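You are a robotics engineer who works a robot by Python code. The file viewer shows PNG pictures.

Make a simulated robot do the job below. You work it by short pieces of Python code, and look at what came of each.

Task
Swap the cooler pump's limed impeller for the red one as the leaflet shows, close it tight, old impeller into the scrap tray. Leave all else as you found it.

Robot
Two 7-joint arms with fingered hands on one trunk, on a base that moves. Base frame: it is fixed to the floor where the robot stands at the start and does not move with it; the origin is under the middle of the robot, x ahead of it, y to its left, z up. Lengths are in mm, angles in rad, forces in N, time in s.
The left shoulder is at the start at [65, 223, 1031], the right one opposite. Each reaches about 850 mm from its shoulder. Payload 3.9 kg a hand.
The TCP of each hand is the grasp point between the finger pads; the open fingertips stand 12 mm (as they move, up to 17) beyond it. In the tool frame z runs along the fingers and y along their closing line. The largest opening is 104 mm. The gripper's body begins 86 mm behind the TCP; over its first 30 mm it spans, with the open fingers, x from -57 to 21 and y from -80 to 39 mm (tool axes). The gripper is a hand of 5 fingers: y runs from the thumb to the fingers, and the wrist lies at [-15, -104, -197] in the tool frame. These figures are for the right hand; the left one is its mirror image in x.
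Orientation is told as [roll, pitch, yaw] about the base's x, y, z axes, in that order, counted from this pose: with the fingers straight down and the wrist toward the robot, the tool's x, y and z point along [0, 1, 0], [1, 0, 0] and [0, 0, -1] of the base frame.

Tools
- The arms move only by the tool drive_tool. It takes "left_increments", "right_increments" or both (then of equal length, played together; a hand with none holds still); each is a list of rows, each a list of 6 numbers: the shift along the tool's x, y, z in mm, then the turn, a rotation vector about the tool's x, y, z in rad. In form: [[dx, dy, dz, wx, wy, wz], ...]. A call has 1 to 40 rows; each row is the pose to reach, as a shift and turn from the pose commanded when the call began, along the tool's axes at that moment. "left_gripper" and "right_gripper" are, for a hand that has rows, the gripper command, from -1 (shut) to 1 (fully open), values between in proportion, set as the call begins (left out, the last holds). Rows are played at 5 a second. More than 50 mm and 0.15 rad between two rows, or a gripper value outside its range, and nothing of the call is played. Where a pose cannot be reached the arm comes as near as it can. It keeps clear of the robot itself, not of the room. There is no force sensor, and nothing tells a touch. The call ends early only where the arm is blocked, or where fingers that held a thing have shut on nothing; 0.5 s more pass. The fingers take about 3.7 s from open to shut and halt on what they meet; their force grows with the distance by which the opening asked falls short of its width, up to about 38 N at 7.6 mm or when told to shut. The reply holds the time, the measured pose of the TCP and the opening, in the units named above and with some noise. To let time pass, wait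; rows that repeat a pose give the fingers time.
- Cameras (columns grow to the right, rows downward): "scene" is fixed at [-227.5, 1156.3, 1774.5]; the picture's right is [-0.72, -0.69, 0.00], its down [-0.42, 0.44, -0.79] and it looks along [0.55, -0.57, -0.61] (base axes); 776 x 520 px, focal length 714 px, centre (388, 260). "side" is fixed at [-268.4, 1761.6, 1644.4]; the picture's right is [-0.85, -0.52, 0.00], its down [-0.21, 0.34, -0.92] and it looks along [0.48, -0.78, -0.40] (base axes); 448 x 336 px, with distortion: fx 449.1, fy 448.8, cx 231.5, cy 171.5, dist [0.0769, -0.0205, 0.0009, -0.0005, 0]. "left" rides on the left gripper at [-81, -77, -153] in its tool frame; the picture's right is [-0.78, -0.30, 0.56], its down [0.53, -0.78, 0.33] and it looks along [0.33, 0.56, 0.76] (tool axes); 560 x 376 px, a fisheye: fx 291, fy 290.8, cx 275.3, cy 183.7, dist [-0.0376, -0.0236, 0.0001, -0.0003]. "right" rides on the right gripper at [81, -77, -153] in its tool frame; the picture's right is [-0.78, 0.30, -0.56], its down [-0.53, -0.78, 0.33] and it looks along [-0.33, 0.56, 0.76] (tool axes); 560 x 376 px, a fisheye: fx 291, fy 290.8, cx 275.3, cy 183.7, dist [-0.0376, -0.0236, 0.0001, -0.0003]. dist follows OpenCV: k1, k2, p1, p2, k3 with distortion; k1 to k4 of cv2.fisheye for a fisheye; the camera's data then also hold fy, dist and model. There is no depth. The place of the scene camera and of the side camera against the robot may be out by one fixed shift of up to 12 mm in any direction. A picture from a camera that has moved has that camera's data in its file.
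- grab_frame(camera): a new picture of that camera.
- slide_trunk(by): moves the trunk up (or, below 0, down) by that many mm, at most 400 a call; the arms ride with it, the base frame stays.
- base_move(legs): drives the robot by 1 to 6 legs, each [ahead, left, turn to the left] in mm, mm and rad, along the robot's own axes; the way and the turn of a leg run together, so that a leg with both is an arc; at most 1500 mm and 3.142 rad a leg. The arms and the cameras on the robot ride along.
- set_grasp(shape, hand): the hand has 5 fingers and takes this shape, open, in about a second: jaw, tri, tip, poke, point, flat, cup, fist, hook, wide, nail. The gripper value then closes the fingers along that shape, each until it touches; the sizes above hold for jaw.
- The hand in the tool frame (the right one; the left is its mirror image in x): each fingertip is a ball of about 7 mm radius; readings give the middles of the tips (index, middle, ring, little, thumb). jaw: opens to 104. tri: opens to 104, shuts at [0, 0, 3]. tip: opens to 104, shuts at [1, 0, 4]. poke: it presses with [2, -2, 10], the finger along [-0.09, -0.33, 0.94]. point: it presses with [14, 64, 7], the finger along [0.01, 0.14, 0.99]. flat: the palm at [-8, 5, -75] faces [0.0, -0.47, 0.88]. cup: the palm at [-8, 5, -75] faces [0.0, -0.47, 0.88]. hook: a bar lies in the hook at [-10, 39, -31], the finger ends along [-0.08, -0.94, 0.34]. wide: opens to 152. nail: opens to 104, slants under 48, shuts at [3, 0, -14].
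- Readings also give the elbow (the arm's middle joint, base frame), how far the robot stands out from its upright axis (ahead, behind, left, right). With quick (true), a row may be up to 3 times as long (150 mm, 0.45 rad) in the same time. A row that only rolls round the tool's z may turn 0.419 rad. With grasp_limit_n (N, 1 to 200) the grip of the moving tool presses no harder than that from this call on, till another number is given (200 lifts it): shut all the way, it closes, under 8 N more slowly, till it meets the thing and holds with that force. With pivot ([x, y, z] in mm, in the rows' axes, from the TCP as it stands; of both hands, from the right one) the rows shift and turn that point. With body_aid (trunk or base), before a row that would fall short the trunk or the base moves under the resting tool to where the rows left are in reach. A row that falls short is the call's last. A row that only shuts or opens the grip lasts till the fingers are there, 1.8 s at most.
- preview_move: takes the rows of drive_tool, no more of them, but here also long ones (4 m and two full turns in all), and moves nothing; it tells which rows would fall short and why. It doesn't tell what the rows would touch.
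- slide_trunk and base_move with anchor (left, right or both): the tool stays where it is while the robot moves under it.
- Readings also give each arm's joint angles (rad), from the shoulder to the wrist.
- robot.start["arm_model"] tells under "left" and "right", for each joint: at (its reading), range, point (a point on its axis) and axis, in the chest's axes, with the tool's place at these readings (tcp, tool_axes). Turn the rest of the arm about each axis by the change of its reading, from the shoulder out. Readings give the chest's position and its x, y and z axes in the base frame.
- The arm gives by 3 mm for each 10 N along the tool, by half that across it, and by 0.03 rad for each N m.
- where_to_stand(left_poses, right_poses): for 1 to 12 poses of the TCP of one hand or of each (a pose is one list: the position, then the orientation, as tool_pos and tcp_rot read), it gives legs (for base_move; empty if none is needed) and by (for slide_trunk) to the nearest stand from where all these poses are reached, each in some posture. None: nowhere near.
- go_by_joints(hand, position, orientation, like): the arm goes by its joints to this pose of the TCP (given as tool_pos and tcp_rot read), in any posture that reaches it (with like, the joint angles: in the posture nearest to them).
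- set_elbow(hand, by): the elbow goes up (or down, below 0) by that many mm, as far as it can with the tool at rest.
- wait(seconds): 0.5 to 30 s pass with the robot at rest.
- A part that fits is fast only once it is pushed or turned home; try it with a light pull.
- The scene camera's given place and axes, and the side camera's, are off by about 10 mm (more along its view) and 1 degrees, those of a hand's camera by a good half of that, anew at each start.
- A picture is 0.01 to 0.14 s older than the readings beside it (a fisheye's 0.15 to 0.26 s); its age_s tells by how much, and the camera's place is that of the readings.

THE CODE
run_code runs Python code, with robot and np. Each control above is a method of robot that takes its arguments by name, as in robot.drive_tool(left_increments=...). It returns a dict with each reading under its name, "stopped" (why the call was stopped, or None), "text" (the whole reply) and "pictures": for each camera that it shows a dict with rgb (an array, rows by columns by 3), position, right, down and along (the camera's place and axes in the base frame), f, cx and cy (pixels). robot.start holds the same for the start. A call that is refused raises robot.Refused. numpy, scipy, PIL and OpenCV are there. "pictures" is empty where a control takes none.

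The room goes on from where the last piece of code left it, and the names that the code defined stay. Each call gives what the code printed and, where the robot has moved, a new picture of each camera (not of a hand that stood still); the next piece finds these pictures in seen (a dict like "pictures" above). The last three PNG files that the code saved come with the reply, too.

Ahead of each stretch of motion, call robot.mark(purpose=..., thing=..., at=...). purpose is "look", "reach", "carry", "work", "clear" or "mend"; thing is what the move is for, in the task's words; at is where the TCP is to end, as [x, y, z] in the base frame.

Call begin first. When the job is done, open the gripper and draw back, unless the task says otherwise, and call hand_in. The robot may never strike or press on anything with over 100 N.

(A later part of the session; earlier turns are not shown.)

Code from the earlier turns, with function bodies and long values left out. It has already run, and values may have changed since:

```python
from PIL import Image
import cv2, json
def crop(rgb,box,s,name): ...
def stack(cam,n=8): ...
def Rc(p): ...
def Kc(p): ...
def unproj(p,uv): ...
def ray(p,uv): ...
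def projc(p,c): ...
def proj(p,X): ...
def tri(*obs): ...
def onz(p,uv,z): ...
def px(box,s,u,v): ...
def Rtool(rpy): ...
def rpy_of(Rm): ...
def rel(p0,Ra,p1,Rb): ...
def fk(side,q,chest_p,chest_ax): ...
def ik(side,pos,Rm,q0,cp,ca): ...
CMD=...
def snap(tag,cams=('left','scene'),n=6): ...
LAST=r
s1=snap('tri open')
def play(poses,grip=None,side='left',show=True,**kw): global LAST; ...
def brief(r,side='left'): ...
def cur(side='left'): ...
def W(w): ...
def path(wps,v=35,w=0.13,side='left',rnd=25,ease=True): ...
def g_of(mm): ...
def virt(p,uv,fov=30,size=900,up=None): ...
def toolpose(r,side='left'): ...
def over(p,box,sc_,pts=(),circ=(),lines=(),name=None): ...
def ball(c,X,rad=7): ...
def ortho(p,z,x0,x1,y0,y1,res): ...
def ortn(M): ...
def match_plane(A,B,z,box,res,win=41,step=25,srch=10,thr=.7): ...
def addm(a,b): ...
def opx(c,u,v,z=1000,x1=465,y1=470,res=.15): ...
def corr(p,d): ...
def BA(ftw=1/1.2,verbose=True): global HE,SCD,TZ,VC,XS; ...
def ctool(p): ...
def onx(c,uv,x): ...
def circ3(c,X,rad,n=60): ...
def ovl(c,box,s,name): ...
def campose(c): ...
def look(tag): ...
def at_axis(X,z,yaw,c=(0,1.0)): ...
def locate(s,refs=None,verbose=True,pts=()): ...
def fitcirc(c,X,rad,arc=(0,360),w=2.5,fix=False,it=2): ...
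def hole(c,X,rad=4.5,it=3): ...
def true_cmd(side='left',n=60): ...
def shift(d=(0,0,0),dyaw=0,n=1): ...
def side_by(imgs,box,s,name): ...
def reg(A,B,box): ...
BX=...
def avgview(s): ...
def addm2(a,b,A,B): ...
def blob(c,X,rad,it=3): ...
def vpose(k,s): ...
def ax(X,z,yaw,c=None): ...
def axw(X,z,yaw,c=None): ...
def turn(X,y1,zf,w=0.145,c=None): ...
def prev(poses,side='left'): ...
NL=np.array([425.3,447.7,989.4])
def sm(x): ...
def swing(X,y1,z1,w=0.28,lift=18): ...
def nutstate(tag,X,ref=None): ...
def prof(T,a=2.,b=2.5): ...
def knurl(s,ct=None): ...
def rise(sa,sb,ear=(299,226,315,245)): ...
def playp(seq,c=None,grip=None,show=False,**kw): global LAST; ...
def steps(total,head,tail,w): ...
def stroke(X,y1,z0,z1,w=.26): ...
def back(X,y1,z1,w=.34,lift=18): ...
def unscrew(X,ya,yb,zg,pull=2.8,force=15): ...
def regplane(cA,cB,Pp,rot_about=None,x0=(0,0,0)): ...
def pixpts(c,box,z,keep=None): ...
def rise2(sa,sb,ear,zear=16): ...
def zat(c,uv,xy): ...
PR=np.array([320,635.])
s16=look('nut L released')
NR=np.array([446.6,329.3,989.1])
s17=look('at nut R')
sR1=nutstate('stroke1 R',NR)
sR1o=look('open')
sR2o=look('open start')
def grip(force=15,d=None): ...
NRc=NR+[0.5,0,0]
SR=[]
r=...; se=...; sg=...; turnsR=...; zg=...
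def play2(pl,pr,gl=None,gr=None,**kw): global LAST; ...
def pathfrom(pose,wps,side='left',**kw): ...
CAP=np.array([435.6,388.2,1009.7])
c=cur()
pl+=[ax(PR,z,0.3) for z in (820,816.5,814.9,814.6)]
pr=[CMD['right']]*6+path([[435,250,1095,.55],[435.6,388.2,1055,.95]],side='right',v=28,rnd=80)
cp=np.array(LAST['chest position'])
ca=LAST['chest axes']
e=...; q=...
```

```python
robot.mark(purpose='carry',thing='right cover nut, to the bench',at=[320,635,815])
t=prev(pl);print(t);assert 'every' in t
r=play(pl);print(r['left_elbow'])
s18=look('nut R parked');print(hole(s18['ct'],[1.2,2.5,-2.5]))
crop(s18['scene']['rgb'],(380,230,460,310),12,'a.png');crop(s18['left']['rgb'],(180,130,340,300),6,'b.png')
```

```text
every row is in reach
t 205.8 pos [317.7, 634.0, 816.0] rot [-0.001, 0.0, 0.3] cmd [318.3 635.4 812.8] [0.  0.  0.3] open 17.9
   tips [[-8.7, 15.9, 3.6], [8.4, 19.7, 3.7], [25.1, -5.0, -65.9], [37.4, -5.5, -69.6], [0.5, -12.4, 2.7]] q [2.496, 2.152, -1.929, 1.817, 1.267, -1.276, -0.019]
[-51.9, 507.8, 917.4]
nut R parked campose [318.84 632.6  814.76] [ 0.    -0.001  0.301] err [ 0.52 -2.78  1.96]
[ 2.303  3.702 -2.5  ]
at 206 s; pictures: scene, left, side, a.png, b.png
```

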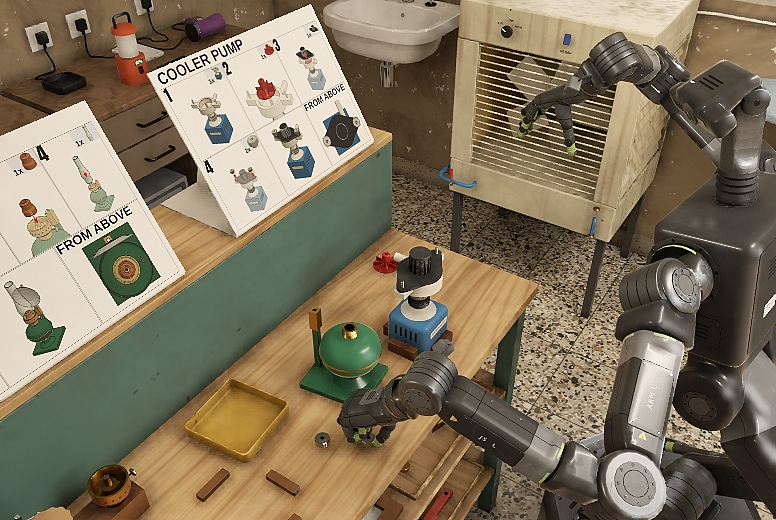

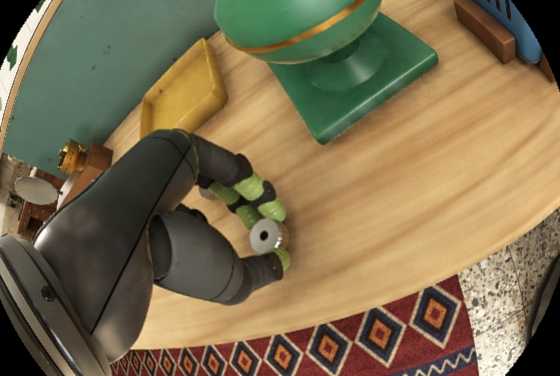

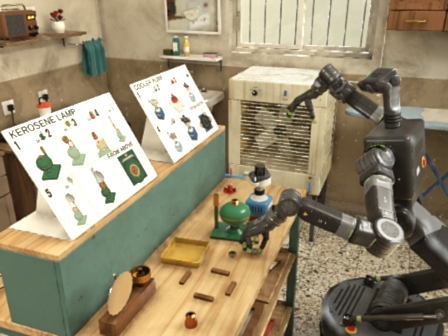

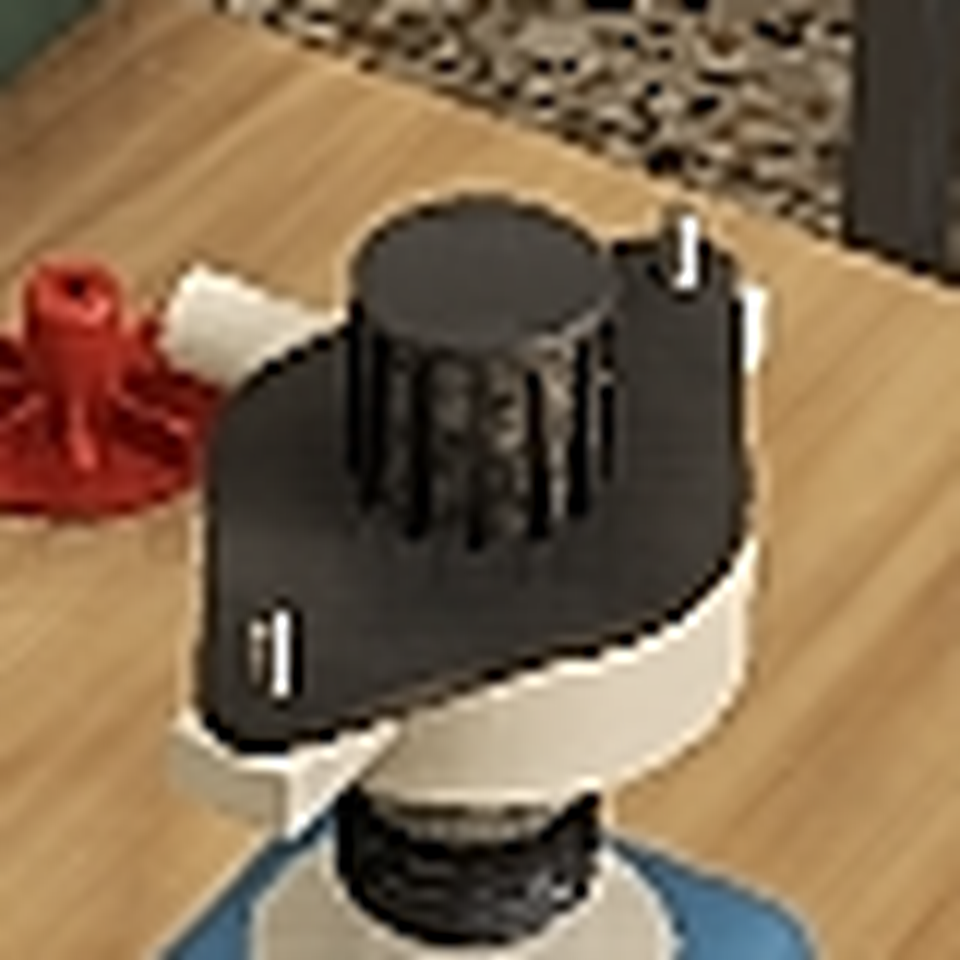

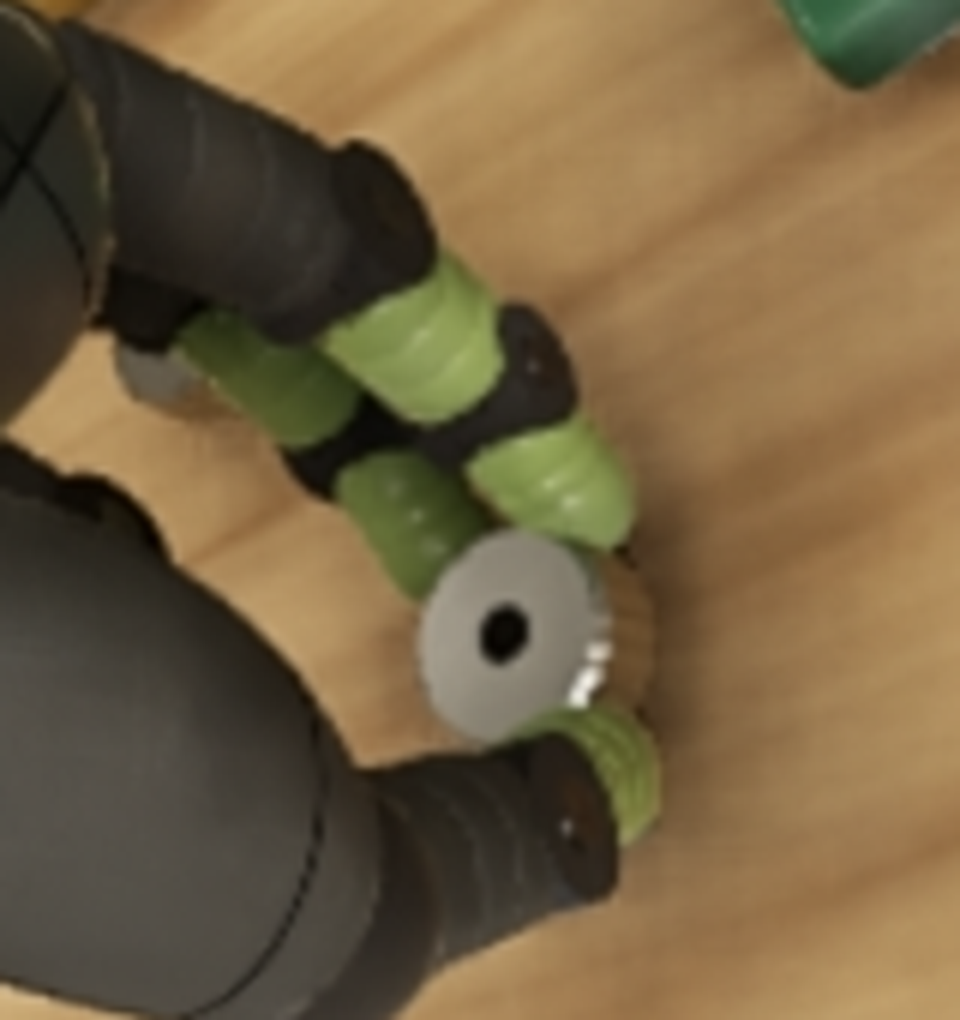

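```python
robot.mark(purpose='clear',thing='right cover nut',at=[320,635,860])
r=play(shift([0,0,0]),grip=g_of(38))
s19=look('nut R released');hR=hole(s19['ct'],[2,3.5,-2.5]);print(hR);cmdPR=cur().copy()
ct=s19['ct'];t=np.radians(np.arange(0,360,15));Pp=np.c_[1+60*np.cos(t),2+60*np.sin(t),np.full(len(t),28)]
im=over(ct,(150,100,420,376),4,pts=proj(ct,Pp),lines=[circ3(ct,[1,2,-10],19.5),circ3(ct,[1,2,28],19.5)])
for a,uv in zip(np.degrees(t),proj(ct,Pp)): cv2.putText(im,str(int(round(a))),tuple(((uv-[150,100])*4+8).astype(int).tolist()),0,.6,(0,0,255),2)
Image.fromarray(im).save('a.png')
```

```text
t 208.1 pos [317.1, 635.1, 814.3] rot [-0.002, 0.004, 0.302] cmd [318.3 635.4 812.8] [0.  0.  0.3] open 38.2
   tips [[-8.9, 25.5, 4.1], [8.2, 25.7, 4.0], [23.9, -7.4, -54.3], [37.4, -8.0, -61.5], [0.4, -26.9, 2.8]] q [2.494, 2.152, -1.932, 1.813, 1.267, -1.272, -0.021]
nut R released campose [318.   632.56 813.36] [-0.002  0.002  0.301] err [-0.32 -2.82  0.56]
[ 2.841  4.122 -2.5  ]
at 208 s; pictures: scene, left, side, a.png
```

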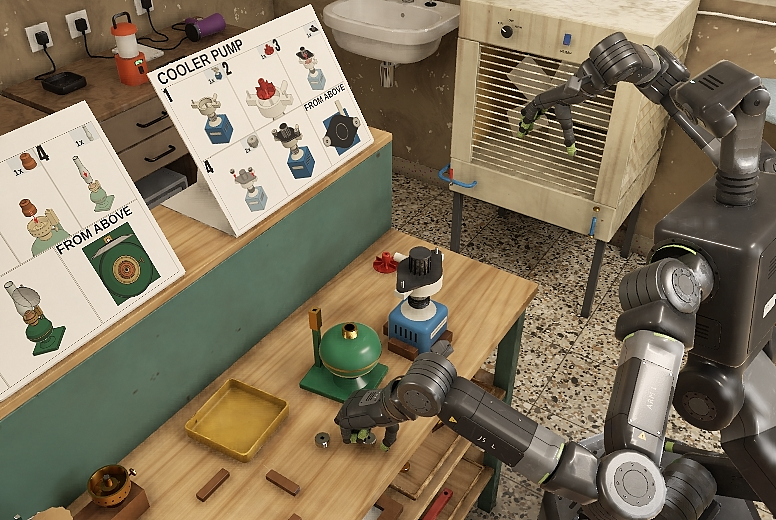

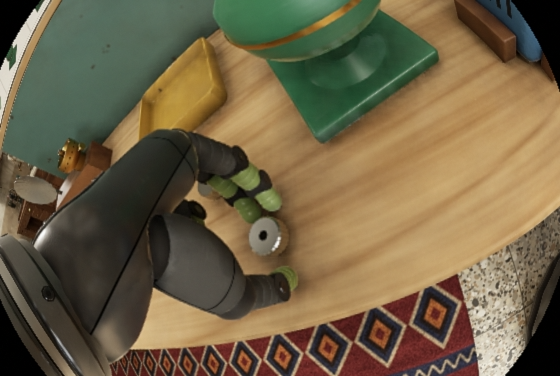

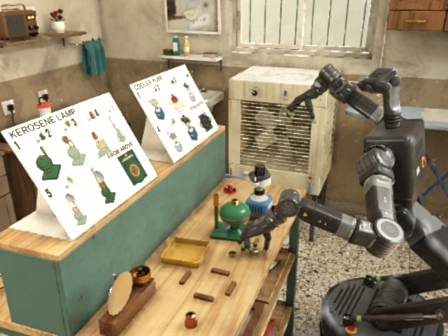

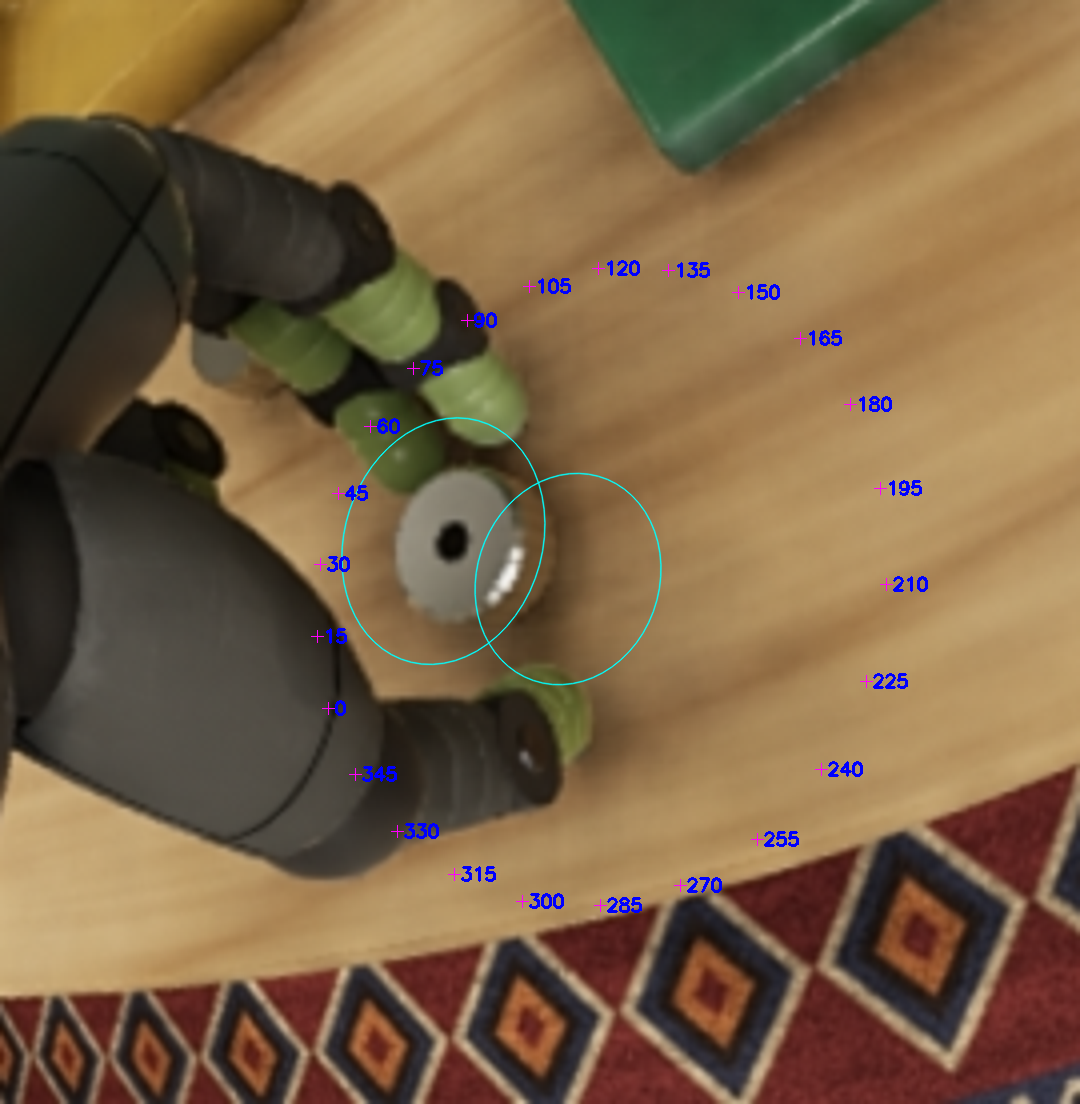

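```python
robot.mark(purpose='reach',thing='cover of the cooler pump',at=[436,388,1001])
YC=-0.8
p0,Ra=CMD['left'];ps=[(p0+Ra@[1,2.5,-5],Ra),(p0+Ra@[1,3,-18],Ra)]
ps+=pathfrom(ps[-1],[axw(PR+[3,0],880,0.25),axw([335,545],1010,-0.15),axw(CAP+[-25,40,0],1056,-0.68),axw(CAP,1045,YC)],v=38,w=.145,rnd=50,ease=False)
ps+=[ax(CAP,z,YC,(1,1.5)) for z in(1030,1016,1007,1002.5,1001.2,1001)]
t=prev(ps);print(len(ps),t);assert 'every' in t
print(np.array([np.r_[p,rpy_of(R_)[2]] for p,R_ in ps]).round(1))
r=play(ps,grip=g_of(56));print(r['left_elbow'])
s20=look('at cover');cc=locate(s20);X,rad=fitcirc(cc,CAP,19.5,(-100,120));print(X,rad,'in tool',s20['Rv'].T@(X-s20['pv']))
over(cc,(190,130,370,360),5,lines=[circ3(cc,X,rad)],pts=proj(cc,[[425.3,447.7,985.5],[425.3,447.7,971.4],[446.5,329.3,985.5],[446.5,329.3,971.4]]),name='a.png')
crop(s20['scene']['rgb'],(300,405,390,460),12,'b.png')
```

```text
19 every row is in reach
[[ 320.4  637.1  817.8    0.3]
 [ 320.9  637.2  830.8    0.3]
 [ 321.3  634.5  866.2    0.3]
 [ 323.2  620.4  898.6    0.2]
 [ 325.7  601.1  928.4    0.1]
 [ 328.2  581.1  957.7    0. ]
 [ 332.3  560.   985.9   -0.1]
 [ 342.4  534.8 1008.7   -0.2]
 [ 358.5  507.1 1023.9   -0.3]
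 [ 377.   478.9 1035.2   -0.5]
 [ 395.6  450.4 1045.5   -0.6]
 [ 414.7  420.9 1050.    -0.7]
 [ 433.4  391.5 1043.2   -0.8]
 [ 434.3  390.9 1028.2   -0.8]
 [ 434.3  390.9 1014.2   -0.8]
 [ 434.3  390.9 1005.2   -0.8]
 [ 434.3  390.9 1000.7   -0.8]
 [ 434.3  390.9  999.4   -0.8]
 [ 434.3  390.9  999.2   -0.8]]
t 212.2 pos [434.0, 389.6, 1001.8] rot [-0.004, 0.004, -0.797] cmd [434.3 390.9 999.2] [ 0.   0.  -0.8] open 54.0
   tips [[-9.1, 34.6, 4.0], [8.7, 35.0, 4.5], [23.9, -7.4, -54.3], [37.4, -8.0, -61.5], [-0.5, -35.7, 2.9]] q [2.337, 1.461, -1.642, 1.777, 2.007, -1.452, -0.393]
[110.0, 547.4, 1060.3]
at cover campose [434.75 387.16 999.82] [-0.001 -0.    -0.797] err [ 0.46 -3.72  0.62]
n floor 472 table 153 med 0.11 vis pose [ 434.4   388.76 1000.29] [-0.004  0.002 -0.795] vis-cmd [ 0.12 -2.12  1.09] vis-campose [-0.35  1.6   0.47]
[ 434.54   388.324 1009.7  ] 19.781762608856138 in tool [-0.246  0.391 -9.409]
at 212 s; pictures: scene, left, side, a.png, b.png
```

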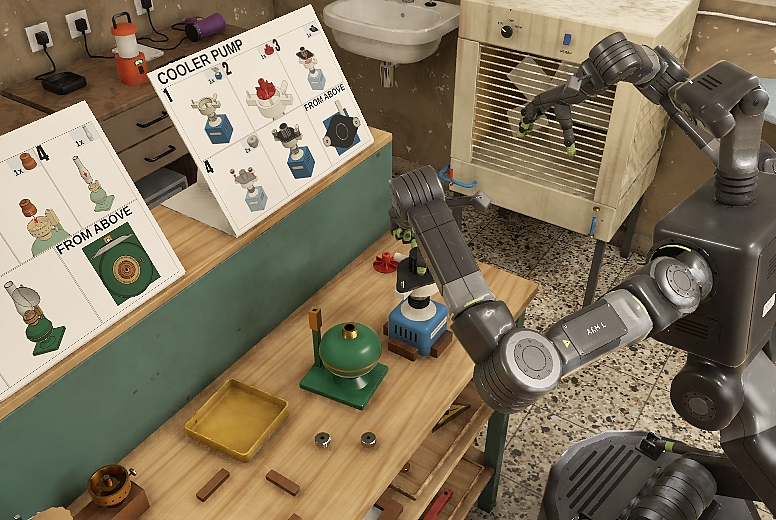

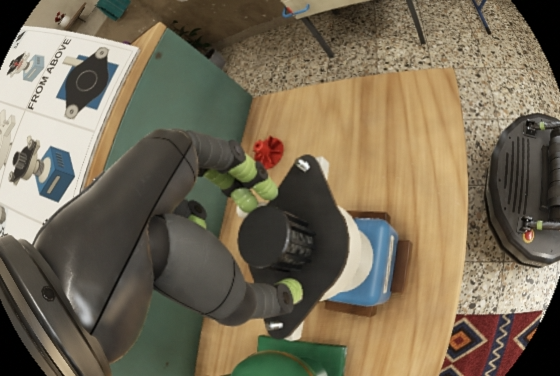

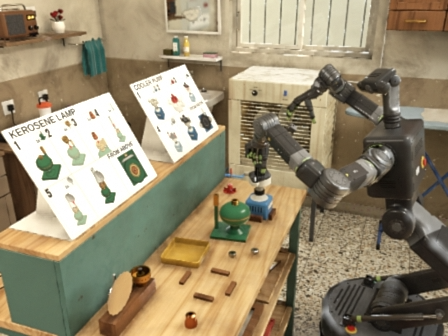

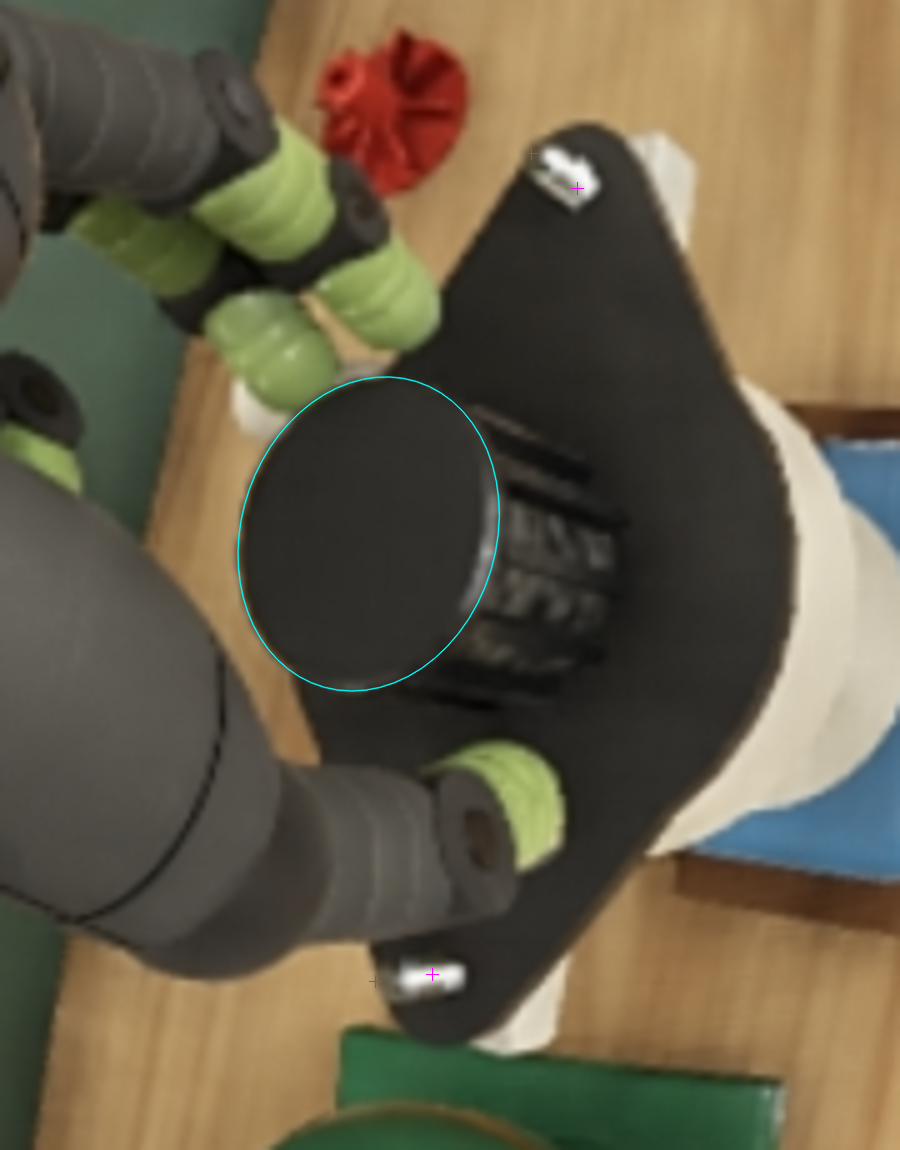

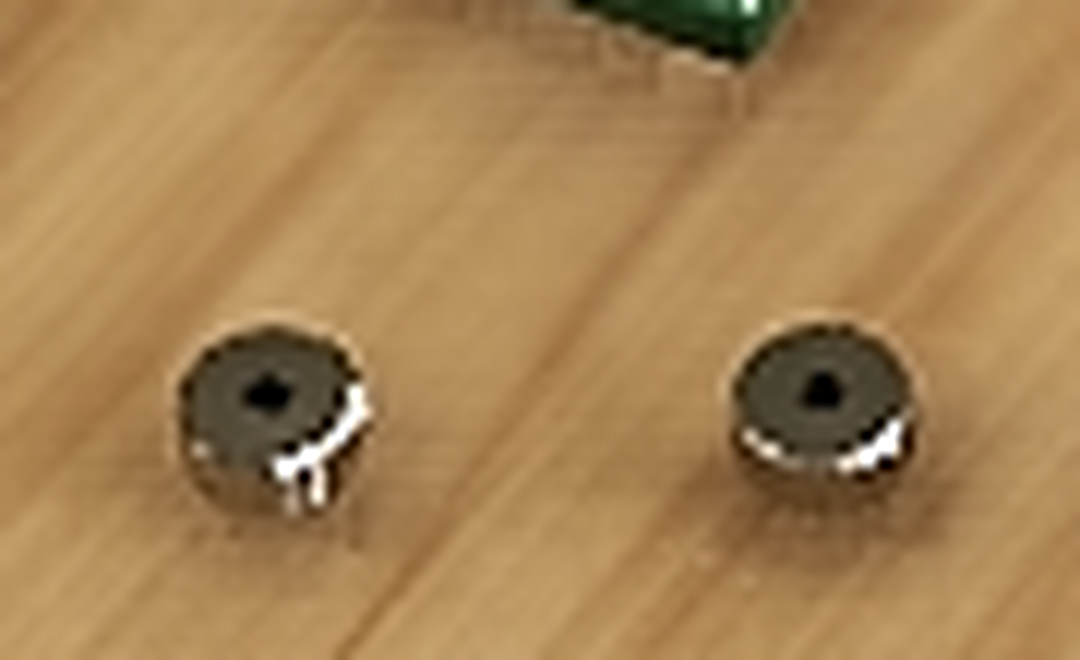

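```python
def tshift(d,n=1): return shift(CMD['left'][1]@np.array(d,float),n=n)
r=play(tshift([-.7,-1,0])*2,grip=g_of(46),show=False)
r=play(shift(),grip=-1,grasp_limit_n=15)
s21=look('cover gripped');cc=locate(s21)
robot.mark(purpose='carry',thing='cover of the cooler pump, to the bench',at=[480,210,835])
c=cur();r=play([(c[:3]+[0,0,z],CMD['left'][1]) for z in(1,3,5,6.5,7)])
s22=look('cover up 7');cc=locate(s22)
side_by([s21['left']['rgb'],s22['left']['rgb']],(220,140,380,360),4.5,'a.png')
side_by([s21['scene']['rgb'],s22['scene']['rgb']],(380,240,450,330),10,'b.png')
```

```text
t 214.6 pos [432.2, 388.7, 1001.2] rot [-0.004, 0.0, -0.801] cmd [433.1 391.1 999.2] [ 0.   0.  -0.8] open 31.8
   tips [[-9.3, 21.5, 3.6], [8.8, 23.7, 4.2], [24.9, -7.0, -60.0], [36.5, -6.7, -67.1], [-0.4, -23.4, 3.3]] q [2.337, 1.466, -1.641, 1.777, 2.012, -1.454, -0.4]
cover gripped campose [433.45 387.41 999.65] [-0.003 -0.002 -0.802] err [ 0.37 -3.69  0.45]
n floor 473 table 157 med 0.1 vis pose [433.41 388.36 999.59] [-0.004  0.001 -0.794] vis-cmd [ 0.32 -2.75  0.39] vis-campose [-0.04  0.94 -0.06]
t 215.9 pos [433.1, 389.3, 1006.9] rot [-0.004, 0.0, -0.803] cmd [ 433.1  391.1 1006.2] [ 0.   0.  -0.8] open 29.9
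   tips [[-8.7, 21.1, 4.9], [9.0, 23.3, 3.1], [24.8, -3.7, -66.7], [36.9, -6.2, -70.0], [0.0, -22.7, 3.4]] q [2.34, 1.456, -1.628, 1.765, 2.018, -1.47, -0.396]
cover up 7 campose [ 433.4   387.94 1007.18] [-0.004 -0.003 -0.802] err [ 0.31 -3.17  0.98]
n floor 482 table 162 med 0.1 vis pose [ 433.24  388.65 1005.95] [-0.006 -0.001 -0.802] vis-cmd [ 0.15 -2.46 -0.25] vis-campose [-0.16  0.72 -1.23]
at 216 s; pictures: scene, left, side, a.png, b.png
```

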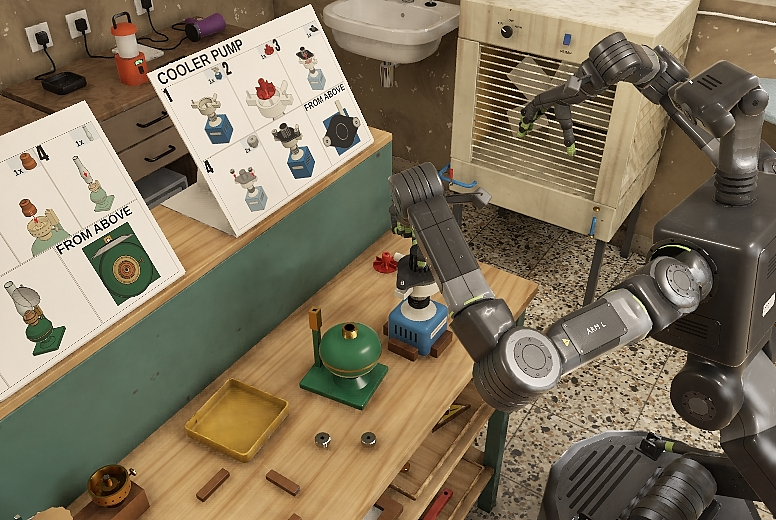

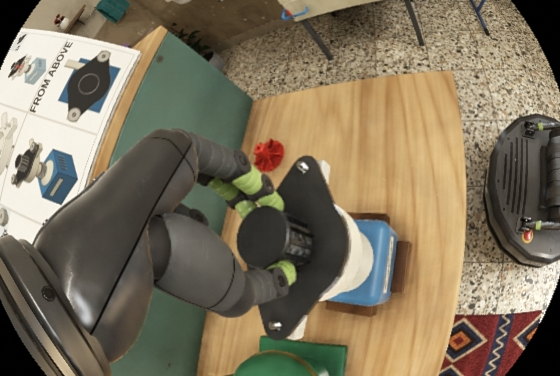

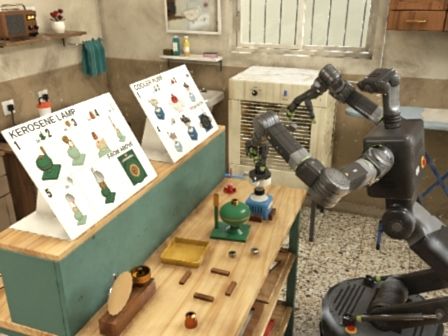

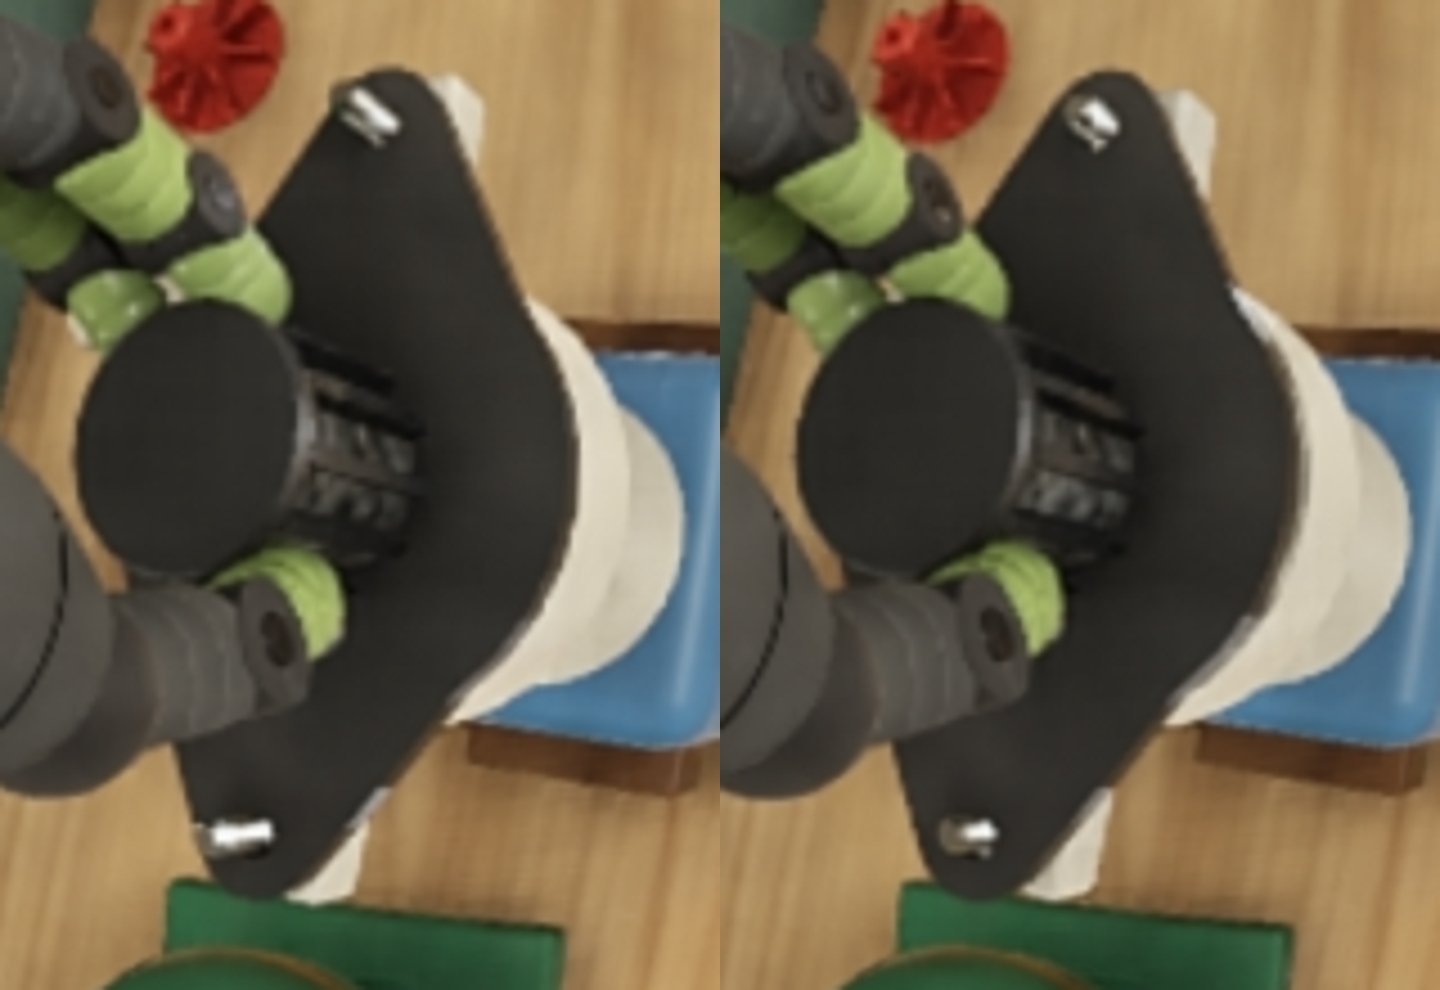

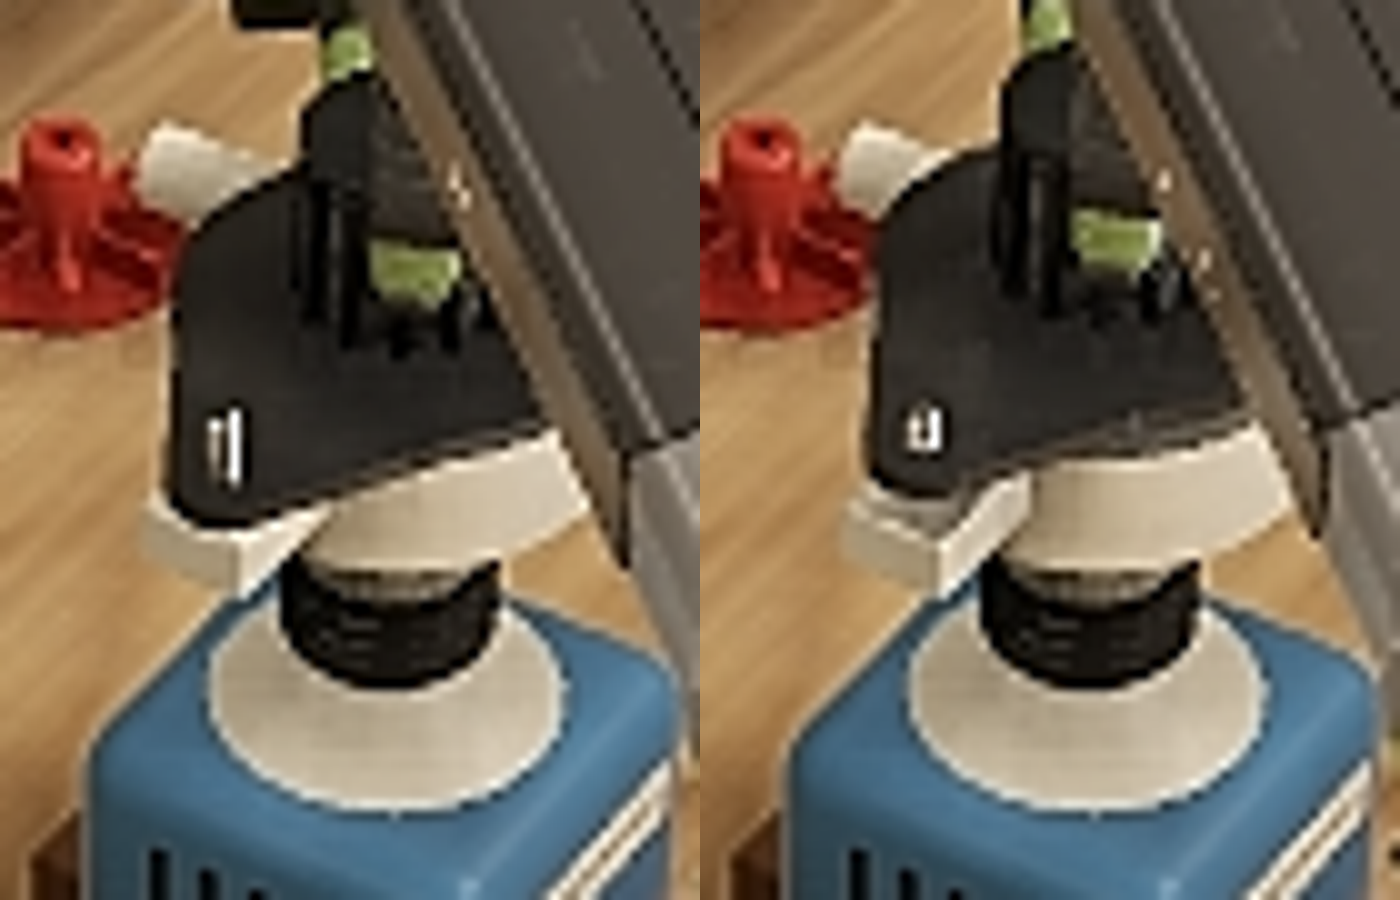

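```python
c=cur();r=play([(c[:3]+[0,0,z],CMD['left'][1]) for z in(3,8,15,24,33,39,42)])
s23=look('cover up');cc=locate(s23);sd23=stack('side')
crop(s23['left']['rgb'],(220,140,400,360),5,'a.png');crop(s23['scene']['rgb'],(380,220,450,310),11,'b.png');crop(sd23['rgb'],(235,140,290,200),16,'c.png')
```

```text
t 217.6 pos [434.1, 390.5, 1049.9] rot [-0.004, 0.002, -0.803] cmd [ 433.1  391.1 1048.2] [ 0.   0.  -0.8] open 29.9
   tips [[-8.7, 21.1, 4.9], [9.0, 23.3, 3.1], [24.8, -3.7, -66.7], [36.9, -6.2, -70.0], [0.0, -24.3, 2.8]] q [2.382, 1.386, -1.566, 1.677, 2.039, -1.569, -0.368]
cover up campose [ 434.24  387.82 1049.52] [-0.005 -0.001 -0.804] err [ 1.15 -3.29  1.32]
n floor 518 table 140 med 0.1 vis pose [ 432.66  388.9  1047.69] [-0.005  0.002 -0.802] vis-cmd [-0.43 -2.2  -0.51] vis-campose [-1.58  1.09 -1.83]
at 218 s; pictures: scene, left, side, a.png, b.png, c.png
```

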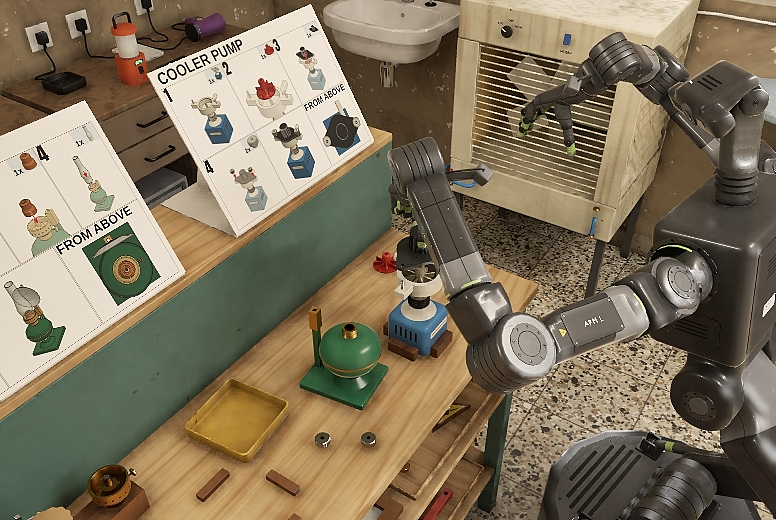

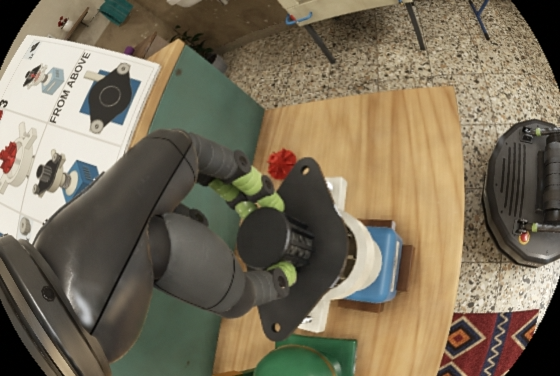

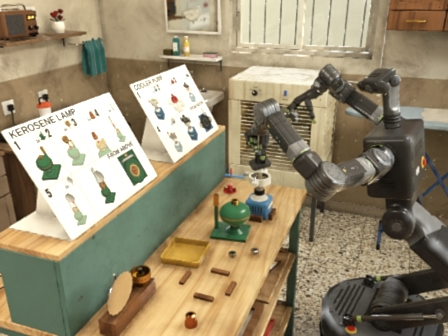

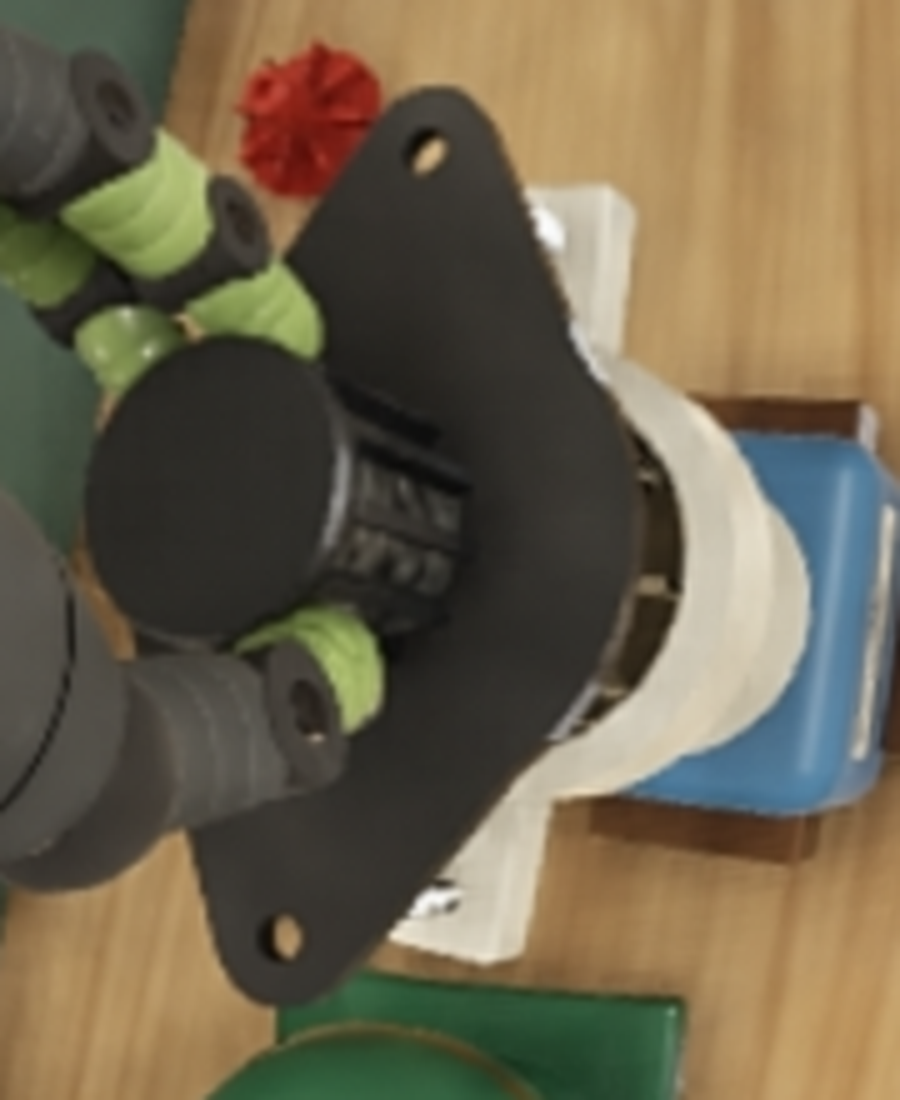

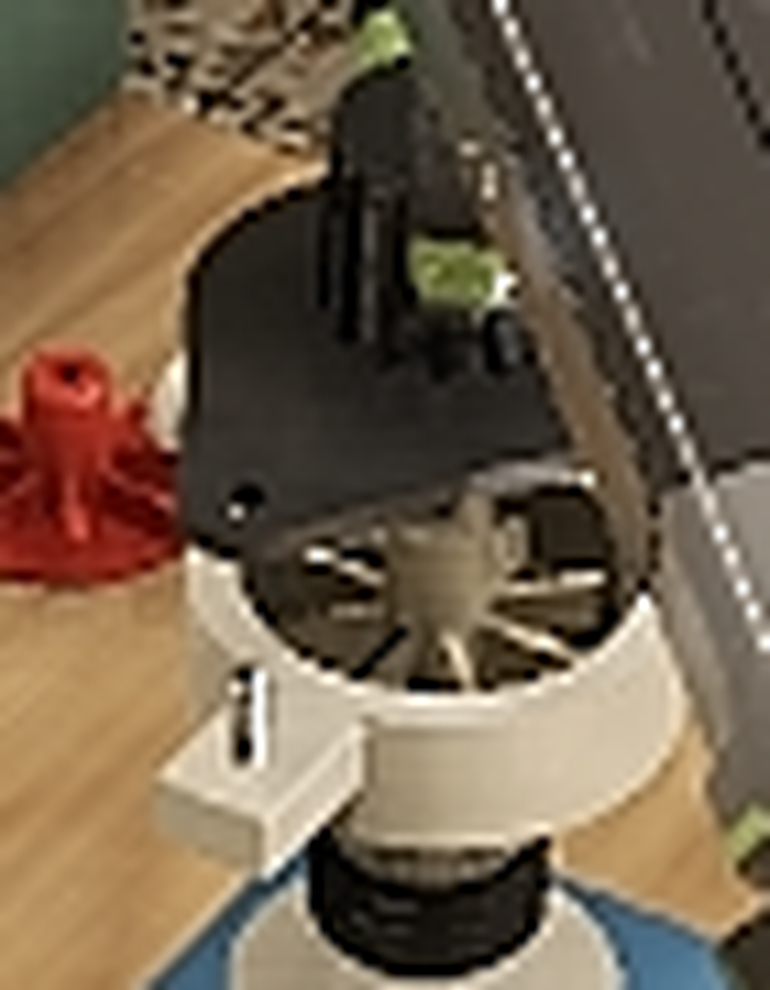

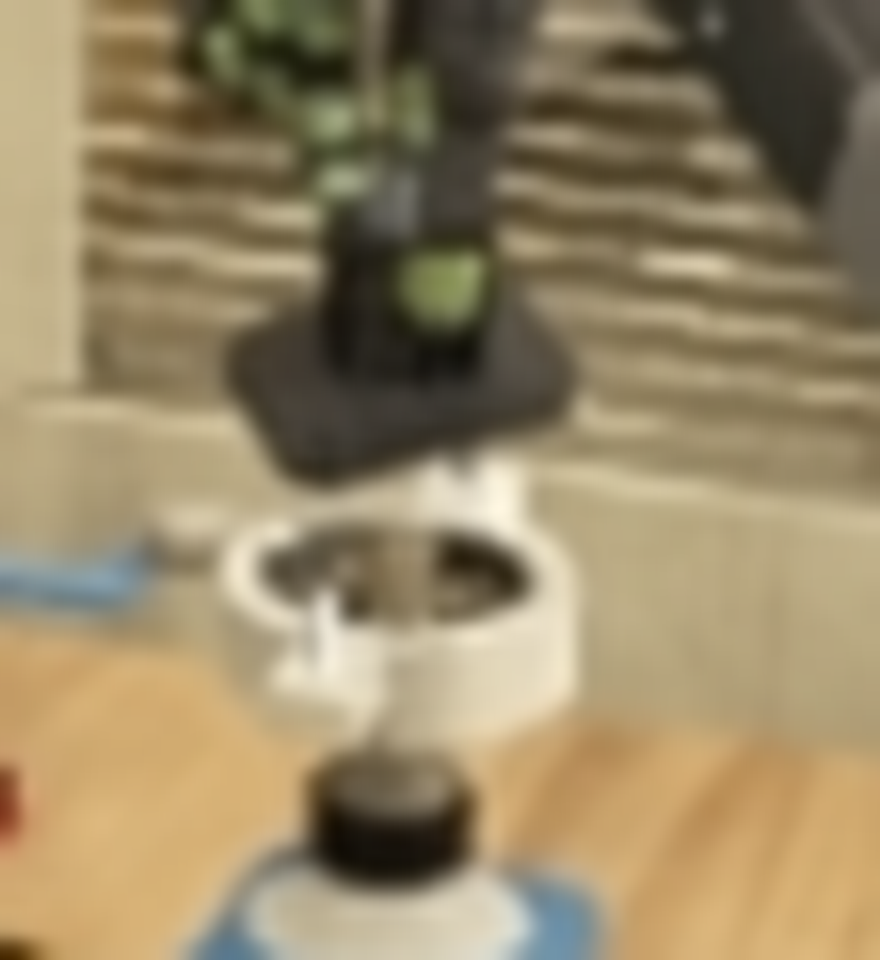

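```python
print('ear top',zat(s23['sc'],px((380,220),11,247,752),NL))
PC=np.array([470,208.]);YP=0.0
ps=path([axw([462,235],1052,-0.2),axw(PC,960,YP),axw(PC,846,YP)],v=34,w=.145,rnd=45)
ps+=[ax(PC,z,YP) for z in(840,836,833.5,832.6,832.4)]
print(np.array([np.r_[p,rpy_of(R_)[2]] for p,R_ in ps]).round(1))
t=prev(ps);print(len(ps),t);assert 'every' in t
r=play(ps);print(r['left_elbow'])
s24=look('cover down');cc=locate(s24)
side_by([s23['left']['rgb'],s24['left']['rgb']],(220,140,380,360),4.5,'a.png')
crop(s24['scene']['rgb'],(370,210,520,340),7,'b.png')
```

```text
ear top [424.236 446.738 968.439]
[[ 435.2  378.6 1048.4   -0.8]
 [ 439.5  353.7 1048.7   -0.7]
 [ 444.9  322.4 1049.1   -0.5]
 [ 450.3  291.2 1049.5   -0.4]
 [ 455.7  260.3 1047.    -0.3]
 [ 460.7  234.9 1029.7   -0.2]
 [ 464.   222.  1001.2   -0.1]
 [ 466.2  214.5  970.5   -0. ]
 [ 467.5  210.2  939.2   -0. ]
 [ 467.8  209.1  907.5    0. ]
 [ 467.8  209.1  875.9    0. ]
 [ 467.8  209.1  854.8    0. ]
 [ 467.8  209.1  844.2    0. ]
 [ 467.8  209.1  838.2    0. ]
 [ 467.8  209.1  834.2    0. ]
 [ 467.8  209.1  831.7    0. ]
 [ 467.8  209.1  830.8    0. ]
 [ 467.8  209.1  830.6    0. ]]
18 every row is in reach
t 221.3 pos [467.5, 208.4, 834.2] rot [-0.002, -0.002, -0.003] cmd [467.8 209.1 830.6] [0. 0. 0.] open 29.9
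   tips [[-9.2, 20.8, 5.3], [9.0, 23.3, 3.1], [24.8, -3.7, -66.7], [36.9, -6.2, -70.0], [0.0, -24.3, 2.8]] q [2.105, 1.033, -1.96, 2.297, 0.986, -1.215, 1.4]
[241.7, 493.0, 1086.2]
cover down campose [467.98 206.61 832.85] [ 0.001 -0.005 -0.004] err [ 0.13 -2.49  2.25]
n floor 285 table 40 med 0.06 vis pose [465.59 206.6  833.61] [ 0.    -0.003 -0.002] vis-cmd [-2.26 -2.5   3.01] vis-campose [-2.39 -0.01  0.76]
at 221 s; pictures: scene, left, side, a.png, b.png
```

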